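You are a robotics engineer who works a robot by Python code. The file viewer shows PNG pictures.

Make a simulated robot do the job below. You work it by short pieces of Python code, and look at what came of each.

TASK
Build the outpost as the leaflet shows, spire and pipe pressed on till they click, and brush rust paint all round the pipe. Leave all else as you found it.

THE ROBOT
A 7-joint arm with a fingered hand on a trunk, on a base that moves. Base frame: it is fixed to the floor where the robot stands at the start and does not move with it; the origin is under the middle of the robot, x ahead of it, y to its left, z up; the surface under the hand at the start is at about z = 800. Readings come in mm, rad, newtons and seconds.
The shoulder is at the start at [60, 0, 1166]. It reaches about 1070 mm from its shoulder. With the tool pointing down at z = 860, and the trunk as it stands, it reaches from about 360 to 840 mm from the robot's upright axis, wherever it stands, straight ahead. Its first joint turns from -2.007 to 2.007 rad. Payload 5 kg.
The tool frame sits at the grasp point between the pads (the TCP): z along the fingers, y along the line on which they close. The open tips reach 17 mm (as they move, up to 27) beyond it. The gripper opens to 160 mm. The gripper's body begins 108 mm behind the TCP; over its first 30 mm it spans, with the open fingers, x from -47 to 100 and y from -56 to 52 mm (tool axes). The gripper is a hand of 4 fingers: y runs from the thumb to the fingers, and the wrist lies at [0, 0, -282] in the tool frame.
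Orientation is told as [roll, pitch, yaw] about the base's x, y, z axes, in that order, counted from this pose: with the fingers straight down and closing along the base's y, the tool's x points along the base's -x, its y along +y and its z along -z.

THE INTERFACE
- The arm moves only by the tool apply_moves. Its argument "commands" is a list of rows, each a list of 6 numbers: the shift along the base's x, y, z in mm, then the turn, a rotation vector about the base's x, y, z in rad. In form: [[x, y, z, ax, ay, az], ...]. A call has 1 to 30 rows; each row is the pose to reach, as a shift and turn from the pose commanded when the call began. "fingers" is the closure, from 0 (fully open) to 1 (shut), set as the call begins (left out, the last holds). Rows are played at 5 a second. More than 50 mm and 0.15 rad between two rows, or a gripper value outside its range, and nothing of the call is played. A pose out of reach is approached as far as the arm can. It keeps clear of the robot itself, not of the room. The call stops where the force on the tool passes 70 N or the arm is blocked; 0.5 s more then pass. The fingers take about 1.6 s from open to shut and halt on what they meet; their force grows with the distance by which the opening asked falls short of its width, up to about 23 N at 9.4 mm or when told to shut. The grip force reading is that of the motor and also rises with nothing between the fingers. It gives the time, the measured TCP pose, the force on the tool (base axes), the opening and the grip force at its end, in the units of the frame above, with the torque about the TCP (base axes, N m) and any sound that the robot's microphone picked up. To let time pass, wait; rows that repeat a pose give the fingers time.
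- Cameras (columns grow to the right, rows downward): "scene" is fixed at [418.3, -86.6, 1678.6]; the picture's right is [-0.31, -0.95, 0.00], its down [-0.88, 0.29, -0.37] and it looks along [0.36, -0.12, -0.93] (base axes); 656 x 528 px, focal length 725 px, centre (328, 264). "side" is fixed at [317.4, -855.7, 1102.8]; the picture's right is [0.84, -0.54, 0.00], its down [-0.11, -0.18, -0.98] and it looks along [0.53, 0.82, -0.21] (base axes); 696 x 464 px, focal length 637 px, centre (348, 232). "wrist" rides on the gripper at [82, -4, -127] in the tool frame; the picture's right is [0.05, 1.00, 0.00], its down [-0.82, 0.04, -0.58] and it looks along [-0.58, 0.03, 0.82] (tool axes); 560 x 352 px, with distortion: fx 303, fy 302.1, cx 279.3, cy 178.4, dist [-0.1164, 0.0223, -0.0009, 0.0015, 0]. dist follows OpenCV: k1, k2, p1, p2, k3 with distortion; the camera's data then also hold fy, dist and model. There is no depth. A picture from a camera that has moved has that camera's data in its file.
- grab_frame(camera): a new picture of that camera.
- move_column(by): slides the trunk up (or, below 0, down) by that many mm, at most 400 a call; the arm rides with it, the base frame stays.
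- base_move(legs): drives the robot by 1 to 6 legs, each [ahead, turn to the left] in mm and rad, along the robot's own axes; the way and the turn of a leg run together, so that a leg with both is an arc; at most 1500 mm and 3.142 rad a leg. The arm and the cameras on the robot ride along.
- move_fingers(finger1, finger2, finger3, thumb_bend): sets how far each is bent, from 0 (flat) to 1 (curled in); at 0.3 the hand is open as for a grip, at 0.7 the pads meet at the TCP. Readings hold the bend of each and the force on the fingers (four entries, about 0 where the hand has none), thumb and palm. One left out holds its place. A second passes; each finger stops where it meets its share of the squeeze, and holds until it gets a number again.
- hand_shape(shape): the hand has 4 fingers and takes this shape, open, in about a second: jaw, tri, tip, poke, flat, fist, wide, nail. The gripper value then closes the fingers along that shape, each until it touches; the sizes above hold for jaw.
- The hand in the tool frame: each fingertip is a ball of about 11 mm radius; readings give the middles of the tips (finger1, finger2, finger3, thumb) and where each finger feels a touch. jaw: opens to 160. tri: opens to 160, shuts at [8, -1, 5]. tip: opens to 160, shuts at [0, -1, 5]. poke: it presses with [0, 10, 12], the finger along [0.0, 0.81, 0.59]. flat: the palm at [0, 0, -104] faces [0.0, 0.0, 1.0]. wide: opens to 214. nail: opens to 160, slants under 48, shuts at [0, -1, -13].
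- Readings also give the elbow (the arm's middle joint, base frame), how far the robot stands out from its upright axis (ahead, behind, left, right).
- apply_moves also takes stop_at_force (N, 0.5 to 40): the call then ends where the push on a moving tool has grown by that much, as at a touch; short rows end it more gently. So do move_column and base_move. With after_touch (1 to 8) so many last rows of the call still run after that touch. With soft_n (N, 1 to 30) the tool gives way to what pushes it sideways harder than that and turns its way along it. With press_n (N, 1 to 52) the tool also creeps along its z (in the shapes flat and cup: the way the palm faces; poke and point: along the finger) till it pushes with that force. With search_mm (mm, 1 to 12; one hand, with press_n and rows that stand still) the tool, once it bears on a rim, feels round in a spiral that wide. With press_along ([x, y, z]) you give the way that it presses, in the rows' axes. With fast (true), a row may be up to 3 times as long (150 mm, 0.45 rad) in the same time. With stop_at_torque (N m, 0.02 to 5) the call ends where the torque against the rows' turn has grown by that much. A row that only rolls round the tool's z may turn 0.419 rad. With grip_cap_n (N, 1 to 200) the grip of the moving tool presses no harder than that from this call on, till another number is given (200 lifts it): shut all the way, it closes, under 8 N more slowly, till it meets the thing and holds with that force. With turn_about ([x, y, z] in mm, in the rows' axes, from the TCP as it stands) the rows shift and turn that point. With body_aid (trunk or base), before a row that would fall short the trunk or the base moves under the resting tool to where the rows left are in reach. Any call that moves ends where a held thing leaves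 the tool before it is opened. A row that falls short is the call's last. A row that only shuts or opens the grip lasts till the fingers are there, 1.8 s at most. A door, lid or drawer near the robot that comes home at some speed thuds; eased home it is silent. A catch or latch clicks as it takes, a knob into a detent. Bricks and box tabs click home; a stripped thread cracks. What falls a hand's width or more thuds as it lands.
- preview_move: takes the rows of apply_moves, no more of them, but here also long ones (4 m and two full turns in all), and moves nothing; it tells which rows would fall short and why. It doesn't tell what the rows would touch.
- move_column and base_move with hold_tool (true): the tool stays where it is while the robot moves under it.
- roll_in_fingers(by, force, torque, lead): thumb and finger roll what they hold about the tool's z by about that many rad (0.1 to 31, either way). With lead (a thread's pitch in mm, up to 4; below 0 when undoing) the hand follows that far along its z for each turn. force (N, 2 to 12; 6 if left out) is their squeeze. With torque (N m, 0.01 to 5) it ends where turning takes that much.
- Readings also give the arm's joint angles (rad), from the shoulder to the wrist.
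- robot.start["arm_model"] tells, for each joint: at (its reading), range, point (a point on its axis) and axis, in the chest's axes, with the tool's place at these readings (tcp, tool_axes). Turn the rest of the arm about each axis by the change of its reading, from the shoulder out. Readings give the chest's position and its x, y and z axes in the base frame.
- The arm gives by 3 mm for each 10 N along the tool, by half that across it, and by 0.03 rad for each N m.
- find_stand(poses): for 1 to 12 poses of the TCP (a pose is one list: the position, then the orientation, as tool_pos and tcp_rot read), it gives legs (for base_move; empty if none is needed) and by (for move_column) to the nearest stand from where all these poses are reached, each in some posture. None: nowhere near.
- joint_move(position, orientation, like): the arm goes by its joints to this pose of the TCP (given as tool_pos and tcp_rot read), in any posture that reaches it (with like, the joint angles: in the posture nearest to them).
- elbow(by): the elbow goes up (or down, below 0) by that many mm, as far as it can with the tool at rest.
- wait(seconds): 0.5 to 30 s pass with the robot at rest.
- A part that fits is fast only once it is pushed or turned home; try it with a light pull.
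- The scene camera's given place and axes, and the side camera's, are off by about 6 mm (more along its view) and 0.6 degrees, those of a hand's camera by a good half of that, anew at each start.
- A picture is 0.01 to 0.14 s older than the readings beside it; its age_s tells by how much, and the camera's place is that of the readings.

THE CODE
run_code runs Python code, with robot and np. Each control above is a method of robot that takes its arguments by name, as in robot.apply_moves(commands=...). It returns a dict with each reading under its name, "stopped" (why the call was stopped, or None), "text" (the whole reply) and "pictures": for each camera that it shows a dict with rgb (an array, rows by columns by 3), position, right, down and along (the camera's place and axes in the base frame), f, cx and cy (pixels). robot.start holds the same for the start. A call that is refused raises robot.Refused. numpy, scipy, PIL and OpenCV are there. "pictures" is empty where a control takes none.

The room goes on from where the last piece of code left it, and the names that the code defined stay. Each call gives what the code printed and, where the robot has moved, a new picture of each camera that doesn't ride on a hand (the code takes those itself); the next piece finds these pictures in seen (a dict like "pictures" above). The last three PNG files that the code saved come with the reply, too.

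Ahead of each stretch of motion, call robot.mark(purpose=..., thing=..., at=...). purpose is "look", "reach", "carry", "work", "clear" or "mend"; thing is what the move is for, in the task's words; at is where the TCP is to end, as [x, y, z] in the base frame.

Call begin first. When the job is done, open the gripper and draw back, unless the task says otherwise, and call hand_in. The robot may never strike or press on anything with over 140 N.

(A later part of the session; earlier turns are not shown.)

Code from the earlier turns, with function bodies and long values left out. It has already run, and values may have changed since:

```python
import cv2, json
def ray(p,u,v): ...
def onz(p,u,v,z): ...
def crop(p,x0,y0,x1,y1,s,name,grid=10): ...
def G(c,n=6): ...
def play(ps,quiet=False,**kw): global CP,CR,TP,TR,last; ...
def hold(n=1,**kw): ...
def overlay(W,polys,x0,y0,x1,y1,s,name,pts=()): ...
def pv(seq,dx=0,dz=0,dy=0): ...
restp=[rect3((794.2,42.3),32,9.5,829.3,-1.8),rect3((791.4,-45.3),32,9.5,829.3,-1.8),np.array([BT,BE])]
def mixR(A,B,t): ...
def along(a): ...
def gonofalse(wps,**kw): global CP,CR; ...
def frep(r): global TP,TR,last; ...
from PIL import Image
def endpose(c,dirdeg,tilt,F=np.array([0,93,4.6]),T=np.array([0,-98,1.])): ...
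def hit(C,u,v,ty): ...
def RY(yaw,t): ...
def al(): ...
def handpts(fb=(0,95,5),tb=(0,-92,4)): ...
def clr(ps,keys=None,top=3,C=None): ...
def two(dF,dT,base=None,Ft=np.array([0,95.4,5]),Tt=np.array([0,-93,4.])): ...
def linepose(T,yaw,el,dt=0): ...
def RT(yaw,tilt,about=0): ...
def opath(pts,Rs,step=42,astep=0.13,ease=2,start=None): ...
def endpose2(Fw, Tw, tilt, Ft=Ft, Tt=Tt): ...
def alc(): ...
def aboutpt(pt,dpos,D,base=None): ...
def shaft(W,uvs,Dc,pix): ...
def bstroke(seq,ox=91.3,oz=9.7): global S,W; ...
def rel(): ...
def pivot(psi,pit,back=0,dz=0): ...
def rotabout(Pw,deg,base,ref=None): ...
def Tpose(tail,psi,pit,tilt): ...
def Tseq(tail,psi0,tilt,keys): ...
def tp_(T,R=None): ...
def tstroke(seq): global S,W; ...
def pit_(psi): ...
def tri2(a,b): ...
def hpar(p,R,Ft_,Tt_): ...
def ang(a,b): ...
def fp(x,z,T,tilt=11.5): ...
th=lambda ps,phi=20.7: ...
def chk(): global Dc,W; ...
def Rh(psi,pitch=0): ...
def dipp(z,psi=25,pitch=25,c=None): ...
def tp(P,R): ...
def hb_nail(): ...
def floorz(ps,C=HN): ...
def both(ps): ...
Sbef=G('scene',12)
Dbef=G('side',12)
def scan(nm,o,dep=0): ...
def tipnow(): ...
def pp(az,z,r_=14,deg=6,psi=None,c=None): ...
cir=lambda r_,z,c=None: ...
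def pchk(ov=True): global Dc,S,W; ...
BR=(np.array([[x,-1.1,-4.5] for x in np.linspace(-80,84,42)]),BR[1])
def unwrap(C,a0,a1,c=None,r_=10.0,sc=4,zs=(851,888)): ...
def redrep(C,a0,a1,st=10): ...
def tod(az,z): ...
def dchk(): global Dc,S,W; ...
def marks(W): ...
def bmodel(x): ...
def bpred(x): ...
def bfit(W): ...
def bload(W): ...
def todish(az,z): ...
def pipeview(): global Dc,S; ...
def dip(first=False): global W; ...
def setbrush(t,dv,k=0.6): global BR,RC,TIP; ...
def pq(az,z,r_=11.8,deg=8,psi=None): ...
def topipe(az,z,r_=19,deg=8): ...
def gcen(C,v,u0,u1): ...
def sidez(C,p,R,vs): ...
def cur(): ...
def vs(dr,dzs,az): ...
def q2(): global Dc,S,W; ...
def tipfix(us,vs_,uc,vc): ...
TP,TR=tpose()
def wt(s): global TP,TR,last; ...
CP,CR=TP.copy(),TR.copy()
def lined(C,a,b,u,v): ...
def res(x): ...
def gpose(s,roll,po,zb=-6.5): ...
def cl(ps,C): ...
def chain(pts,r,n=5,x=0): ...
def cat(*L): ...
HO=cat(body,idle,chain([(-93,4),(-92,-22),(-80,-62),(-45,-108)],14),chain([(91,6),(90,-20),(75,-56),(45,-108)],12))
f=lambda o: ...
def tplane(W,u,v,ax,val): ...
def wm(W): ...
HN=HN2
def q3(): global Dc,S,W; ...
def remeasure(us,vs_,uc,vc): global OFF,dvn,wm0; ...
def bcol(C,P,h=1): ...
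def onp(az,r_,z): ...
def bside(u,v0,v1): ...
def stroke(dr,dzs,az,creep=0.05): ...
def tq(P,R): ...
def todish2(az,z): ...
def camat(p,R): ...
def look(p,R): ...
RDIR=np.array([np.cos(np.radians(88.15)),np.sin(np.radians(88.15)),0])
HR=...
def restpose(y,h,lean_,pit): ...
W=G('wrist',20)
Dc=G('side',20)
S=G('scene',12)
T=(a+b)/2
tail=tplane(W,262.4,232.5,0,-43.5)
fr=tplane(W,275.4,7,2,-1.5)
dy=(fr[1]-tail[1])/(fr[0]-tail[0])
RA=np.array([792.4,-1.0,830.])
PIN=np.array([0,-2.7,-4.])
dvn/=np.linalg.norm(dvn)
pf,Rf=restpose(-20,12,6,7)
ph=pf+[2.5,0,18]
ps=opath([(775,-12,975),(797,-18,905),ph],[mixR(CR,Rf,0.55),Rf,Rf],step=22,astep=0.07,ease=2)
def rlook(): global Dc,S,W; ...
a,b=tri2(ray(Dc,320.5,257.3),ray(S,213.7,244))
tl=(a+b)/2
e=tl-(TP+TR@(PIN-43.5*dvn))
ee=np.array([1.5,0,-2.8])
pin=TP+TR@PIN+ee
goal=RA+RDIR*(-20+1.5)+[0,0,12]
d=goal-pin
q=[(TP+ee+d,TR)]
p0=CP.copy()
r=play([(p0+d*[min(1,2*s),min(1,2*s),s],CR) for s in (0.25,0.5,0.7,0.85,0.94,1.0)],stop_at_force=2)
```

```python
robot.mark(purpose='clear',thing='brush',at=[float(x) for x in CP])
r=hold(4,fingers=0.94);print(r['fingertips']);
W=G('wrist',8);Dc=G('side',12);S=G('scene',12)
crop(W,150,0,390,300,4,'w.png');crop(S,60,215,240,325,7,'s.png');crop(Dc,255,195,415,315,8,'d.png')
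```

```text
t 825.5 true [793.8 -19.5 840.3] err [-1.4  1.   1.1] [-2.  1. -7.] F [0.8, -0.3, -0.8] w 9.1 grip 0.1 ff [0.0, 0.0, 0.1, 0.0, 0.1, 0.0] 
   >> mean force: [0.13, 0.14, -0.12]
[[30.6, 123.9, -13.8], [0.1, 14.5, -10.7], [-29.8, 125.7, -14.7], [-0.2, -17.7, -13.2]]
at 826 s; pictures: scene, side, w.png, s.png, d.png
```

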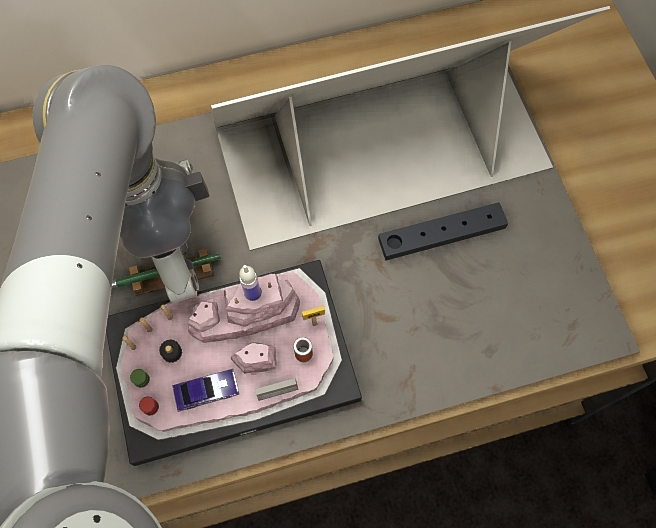

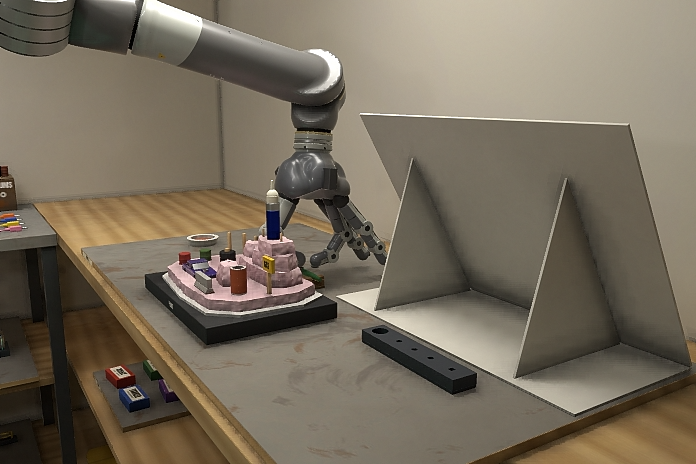

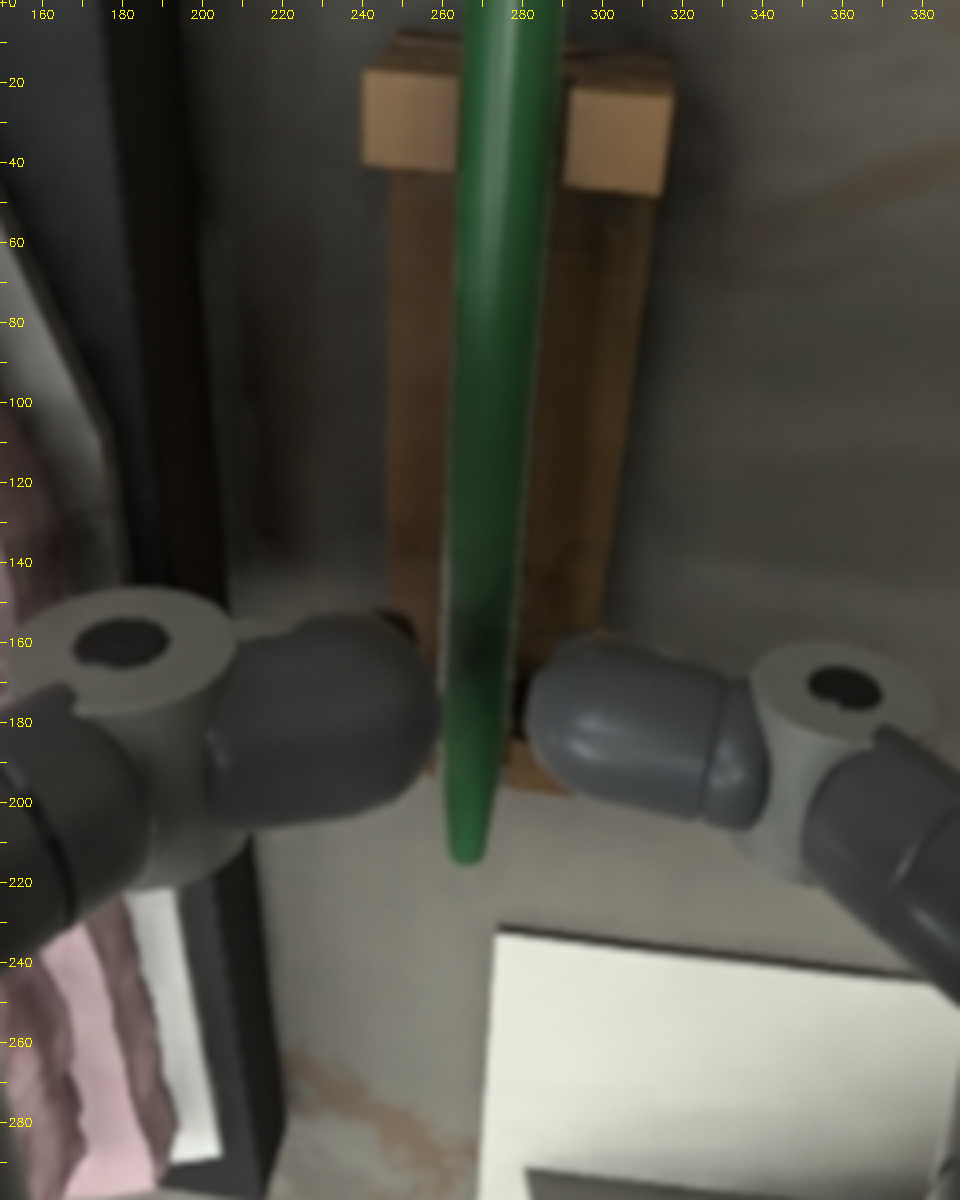

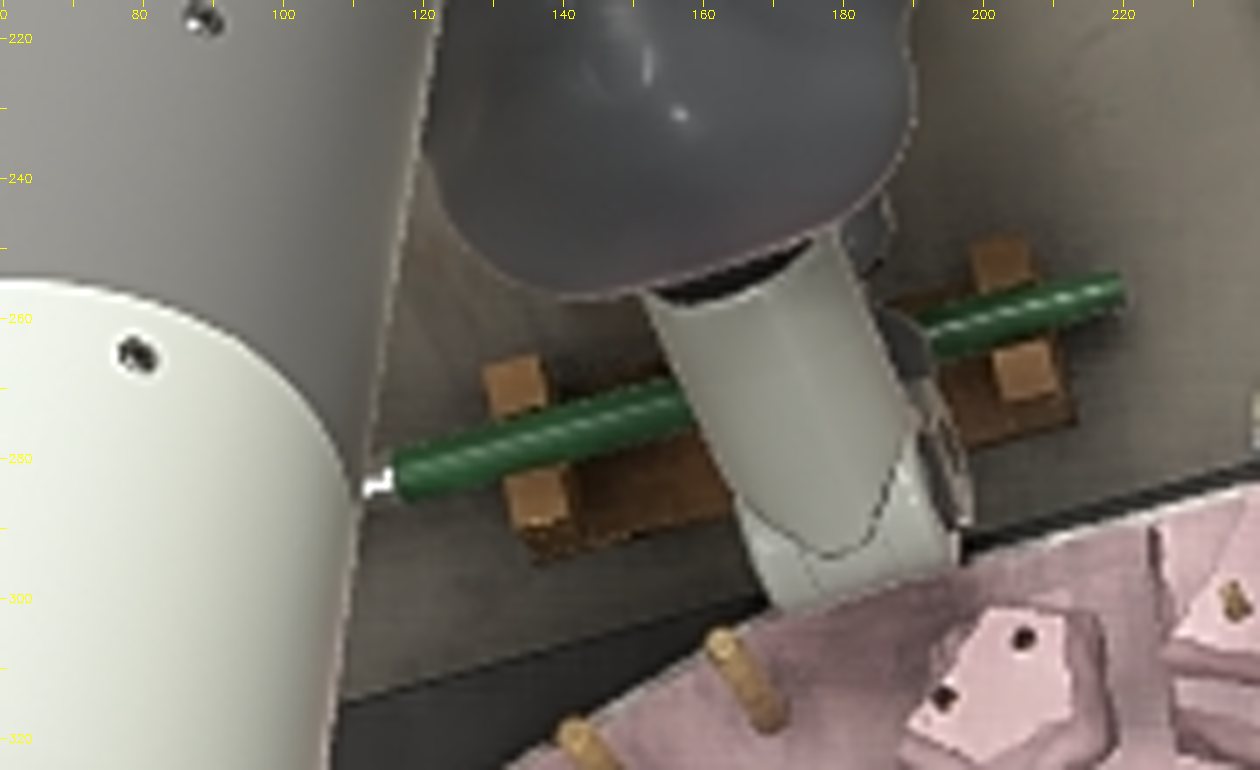

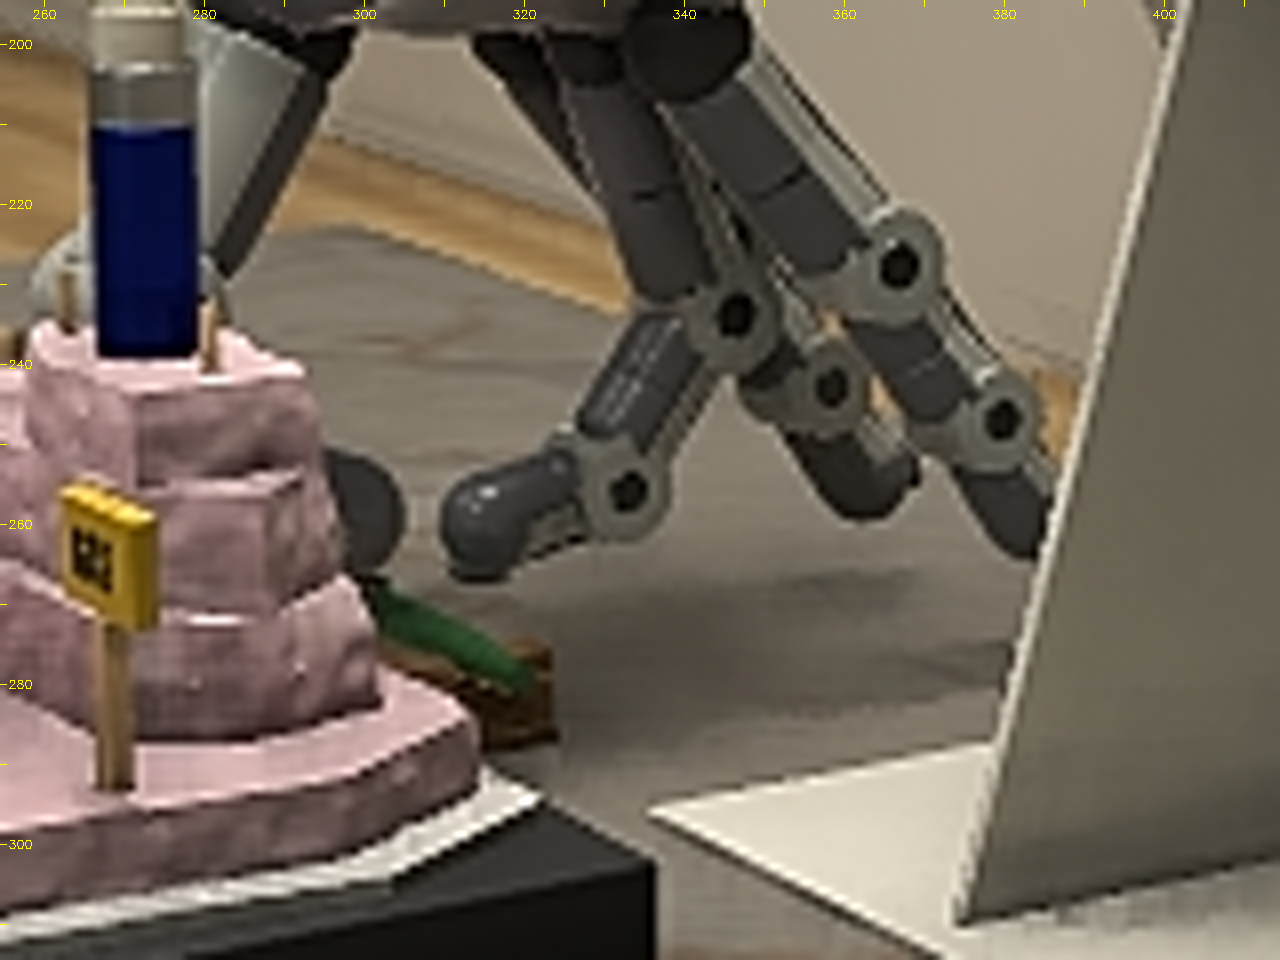

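```python
p0=CP.copy();R0=CR.copy();Re=Rh(-70,88)
ps=opath([p0+[3,2,25],p0+[4,15,75],(770,50,1000),(690,130,1060),(600,190,1085)],[R0,R0,mixR(R0,Re,0.3),mixR(R0,Re,0.7),Re],step=38,astep=0.08,ease=2)
k=next(i for i,(p,R) in enumerate(ps) if p[2]>945)+1
print(len(ps),k,pv(ps),f(cl(ps[:k],HR)),f(cl(ps[k-1:],HO)))
assert cl(ps[k-1:],HO)[0][1]>15
robot.mark(purpose='clear',thing='brush',at=[float(x) for x in ps[-1][0]])
r=play(ps[:k]);r=play(ps[k:]+[ps[-1]],fingers=0.0,grip_cap_n=200);print(r['fingertips'],r['width'])
Dc=G('side',20);S=G('scene',20)
crop(S,60,215,380,480,4,'s.png');crop(Dc,135,165,355,350,6,'d.png')
```

```text
14 5 every row is in reach [('foam', 14.1), ('foamrear', 14.7), ('slab1', 14.7), ('p3', 16.7)] [('p2', 72.2), ('p3', 73.3), ('rockS', 75.4), ('p1', 76.4)]
t 827.2 true [783.2  24.3 970.4] err [-3.  -0.5  1.1] [-5. -0. -9.] F [-0.9, 0.0, -0.3] w 9.1 grip 0.1 ff [0.1, 0.1, 0.0, 0.1, 0.0, 0.1] 
t 829.5 true [ 599.3  190.1 1084.9] err [-0.7  0.1 -0.1] [-2.  0. -7.] F [0.4, 0.6, 0.0] w 159.4 grip 0.0 ff [0.0, 0.0, 0.1, 0.1, 0.1, 0.1] 
[[30.2, 124.2, -14.6], [0.2, 91.3, 5.8], [-29.8, 125.7, -14.7], [0.0, -92.3, 3.5]] 159.4
at 830 s; pictures: scene, side, s.png, d.png
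```

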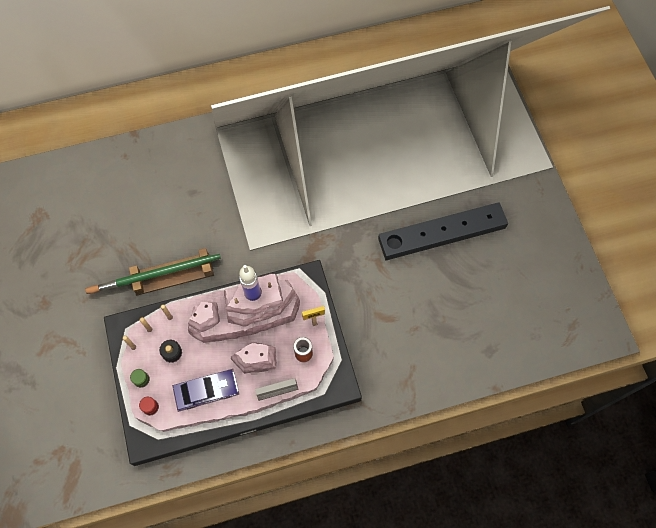

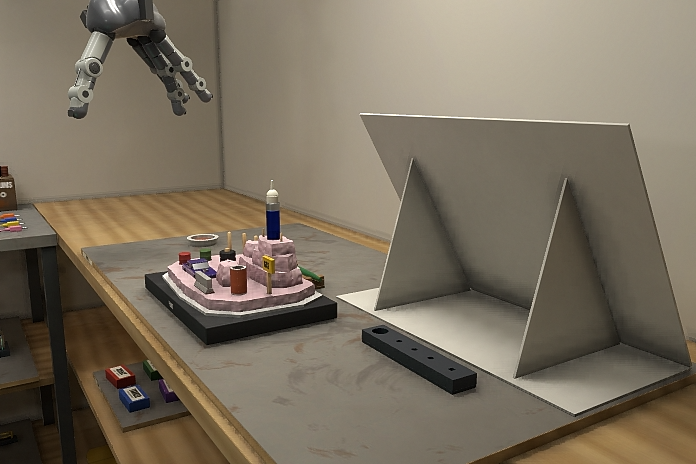

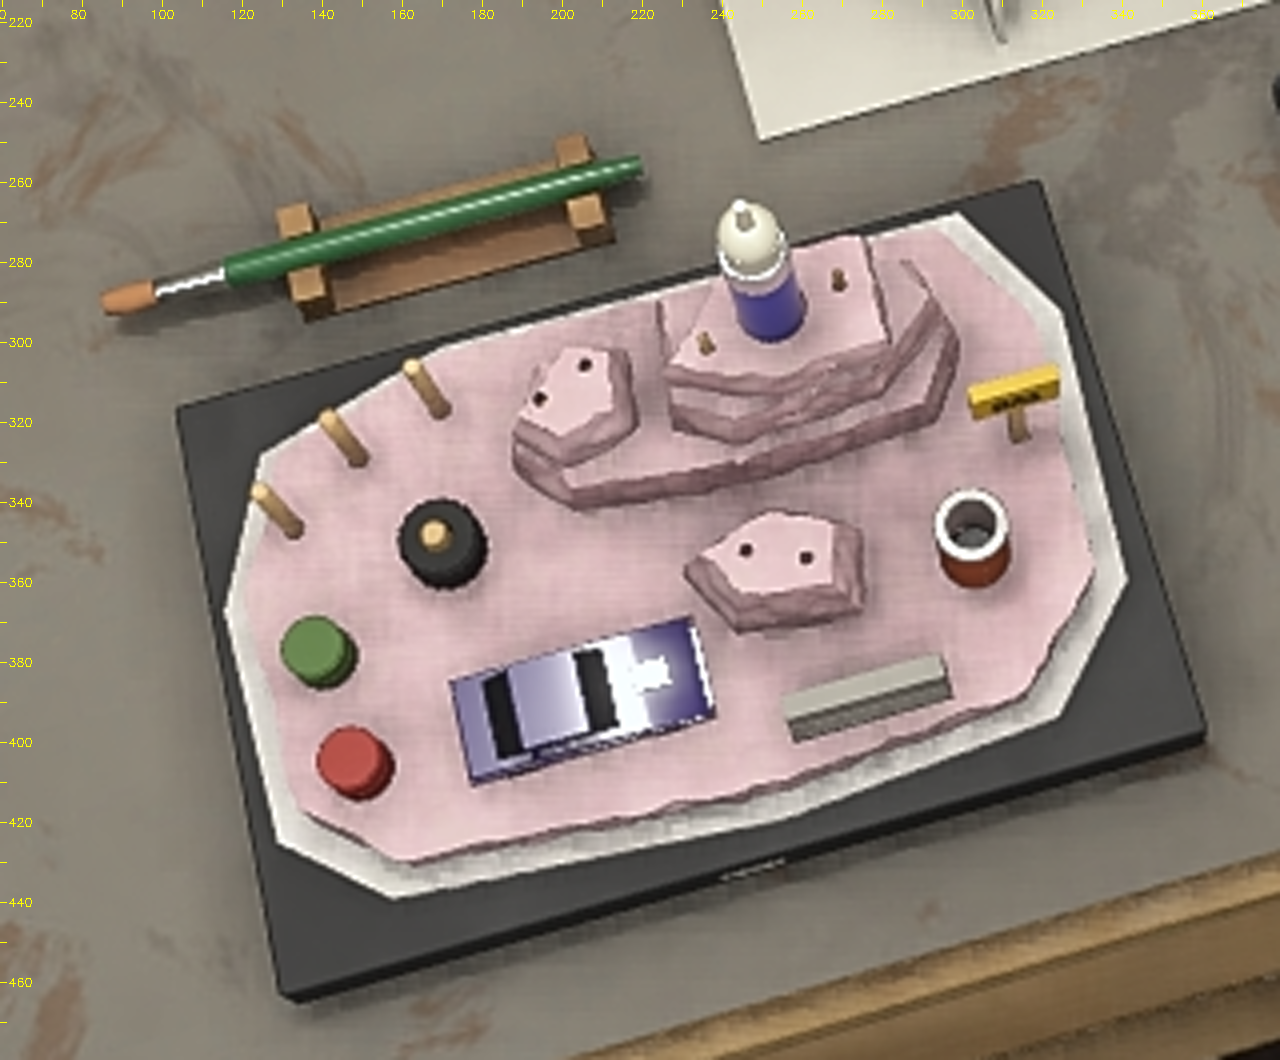

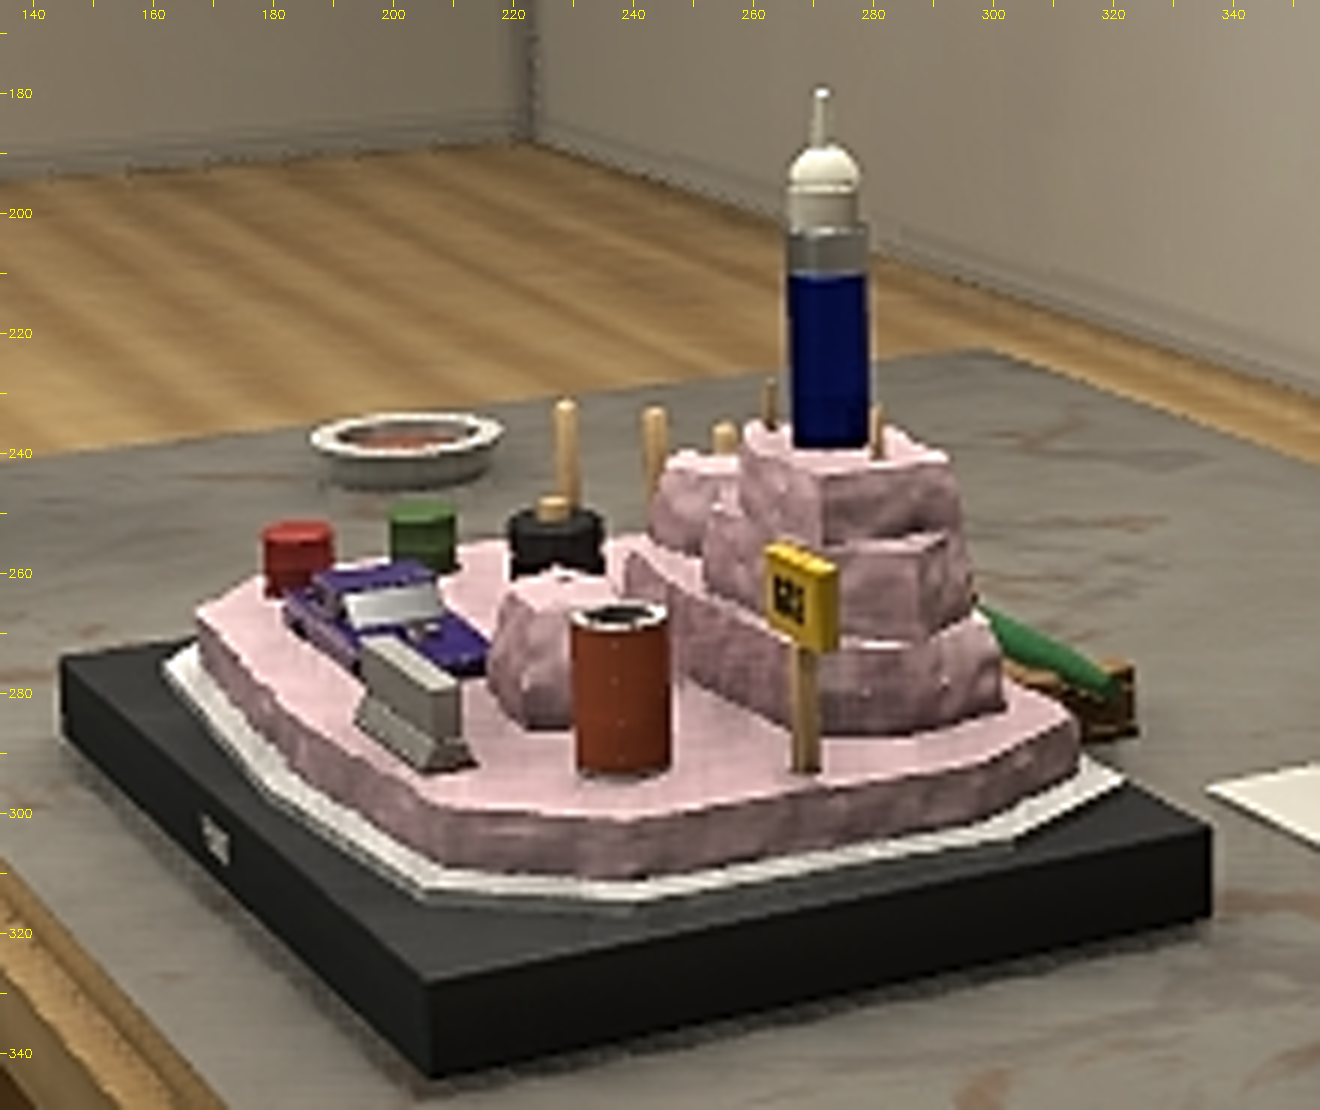

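```python
def dif(A,B,box,s):
    x0,y0,x1,y1=box;a=A['rgb'][y0:y1,x0:x1].astype('f4');b=B['rgb'][y0:y1,x0:x1].astype('f4');b*=np.median(a.reshape(-1,3)/np.maximum(b.reshape(-1,3),1),0)
    return cv2.resize(np.clip(128+2.5*(a-b),0,255).astype('u1'),None,fx=s,fy=s,interpolation=cv2.INTER_CUBIC)
Image.fromarray(dif(S,Sbef,(60,215,380,480),4)).save('s.png');Image.fromarray(dif(Dc,Dbef,(135,165,355,350),5)).save('d.png')
P0=robot.start['pictures'];Image.fromarray(np.concatenate([np.concatenate([P0['scene']['rgb'],S['rgb'].astype('u1')],1),np.concatenate([P0['side']['rgb'][:,:656],Dc['rgb'].astype('u1')[:,:656]],1)],0)).save('e.png')
redrep(S,110,230);redrep(Dc,-180,-40);print(onz(S,85,290.5,830),onz(S,219.5,256,830))
```

```text
az  [110, 120, 130, 140, 150, 160, 170, 180, 190, 200, 210, 220, 230]
up  [1.61, 1.86, 1.86, 1.94, 1.97, 2.0, 1.99, 1.93, 1.93, 1.9, 1.85, 1.73, 1.5]
low [1.63, 1.82, 2.01, 2.04, 2.04, 2.05, 2.03, 1.95, 1.97, 1.99, 2.01, 1.96, 2.0]
az  [-180, -170, -160, -150, -140, -130, -120, -110, -100, -90, -80, -70, -60, -50, -40]
up  [1.93, 2.06, 2.07, 2.08, 2.1, 2.11, 2.02, 2.15, 2.16, 2.21, 2.27, 2.36, 2.4, 2.4, 2.06]
low [2.04, 2.11, 2.13, 2.15, 2.16, 2.19, 2.15, 2.18, 2.22, 2.28, 2.35, 2.41, 2.46, 2.55, 2.63]
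[795.2 105.  830. ] [789.5 -64.  830. ]
at 830 s; pictures: s.png, d.png, e.png
```

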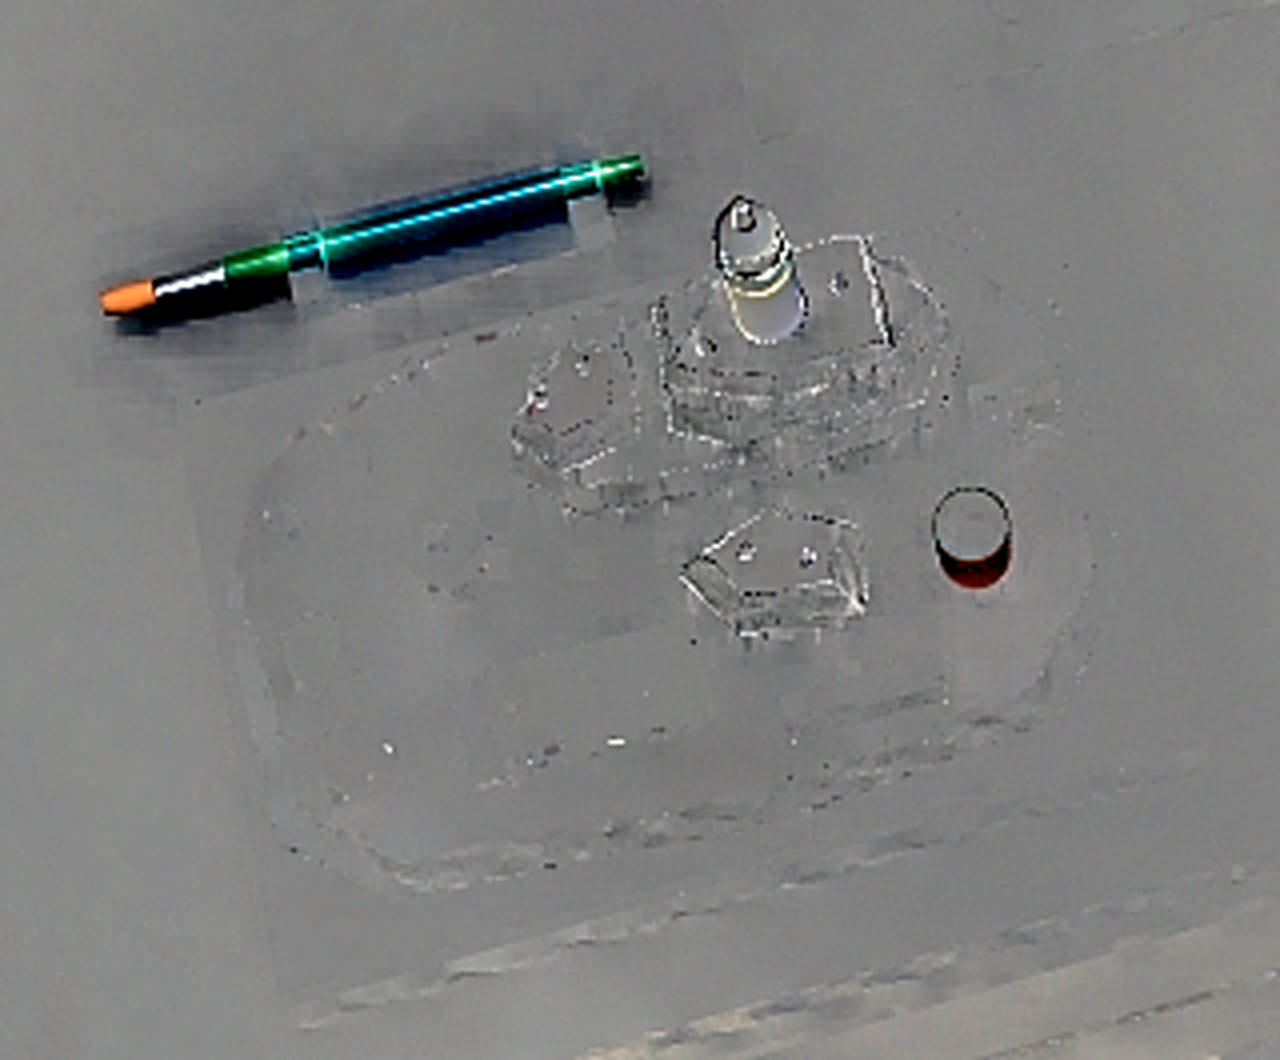

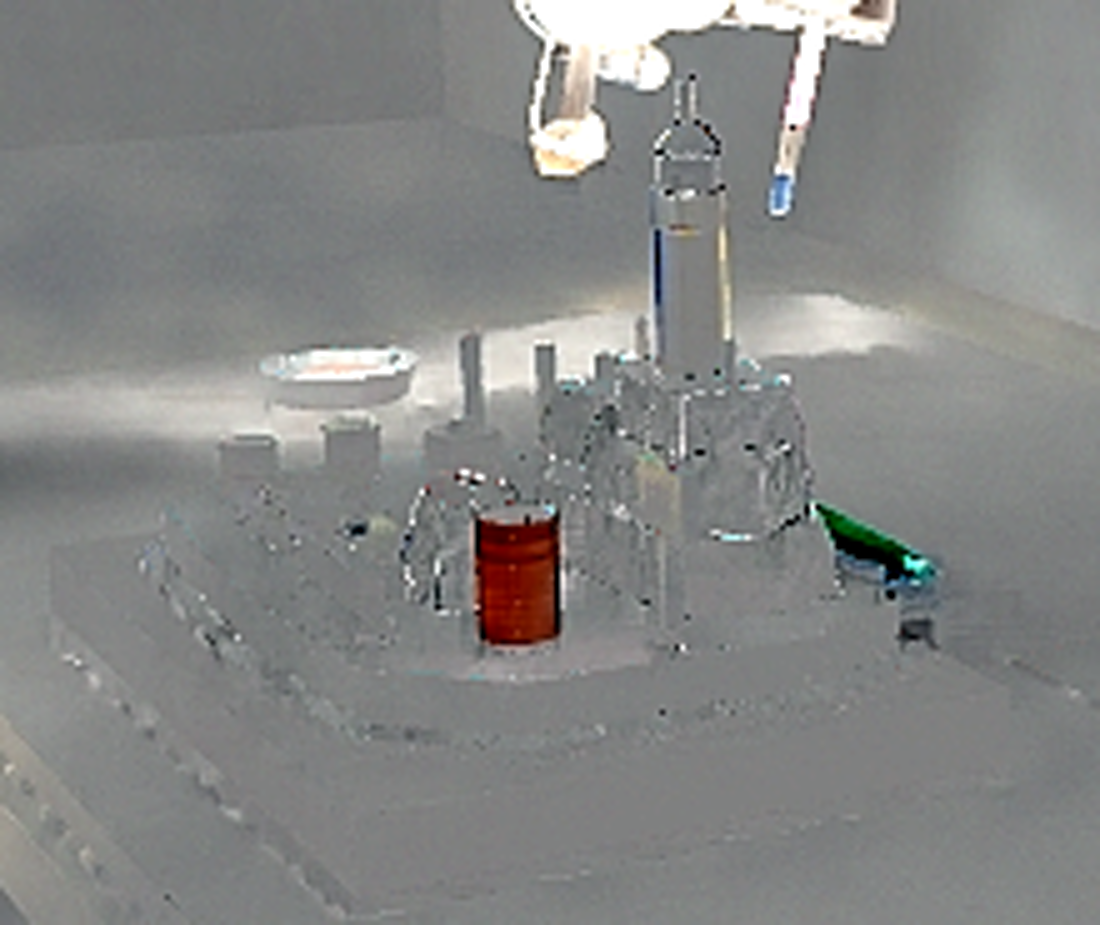

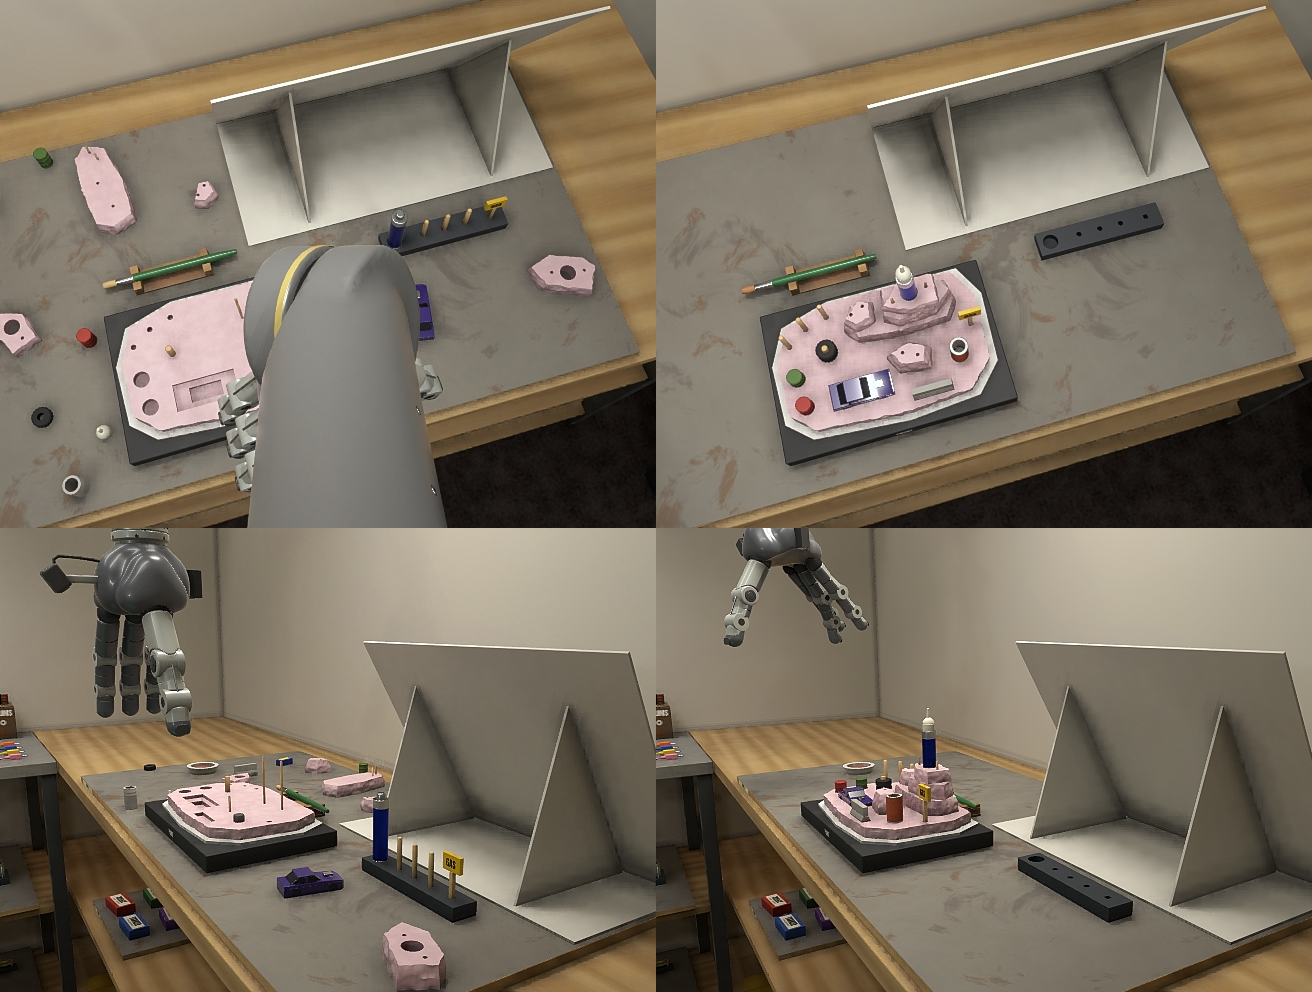

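Request:
hand_in()

```text
Handed in.
```

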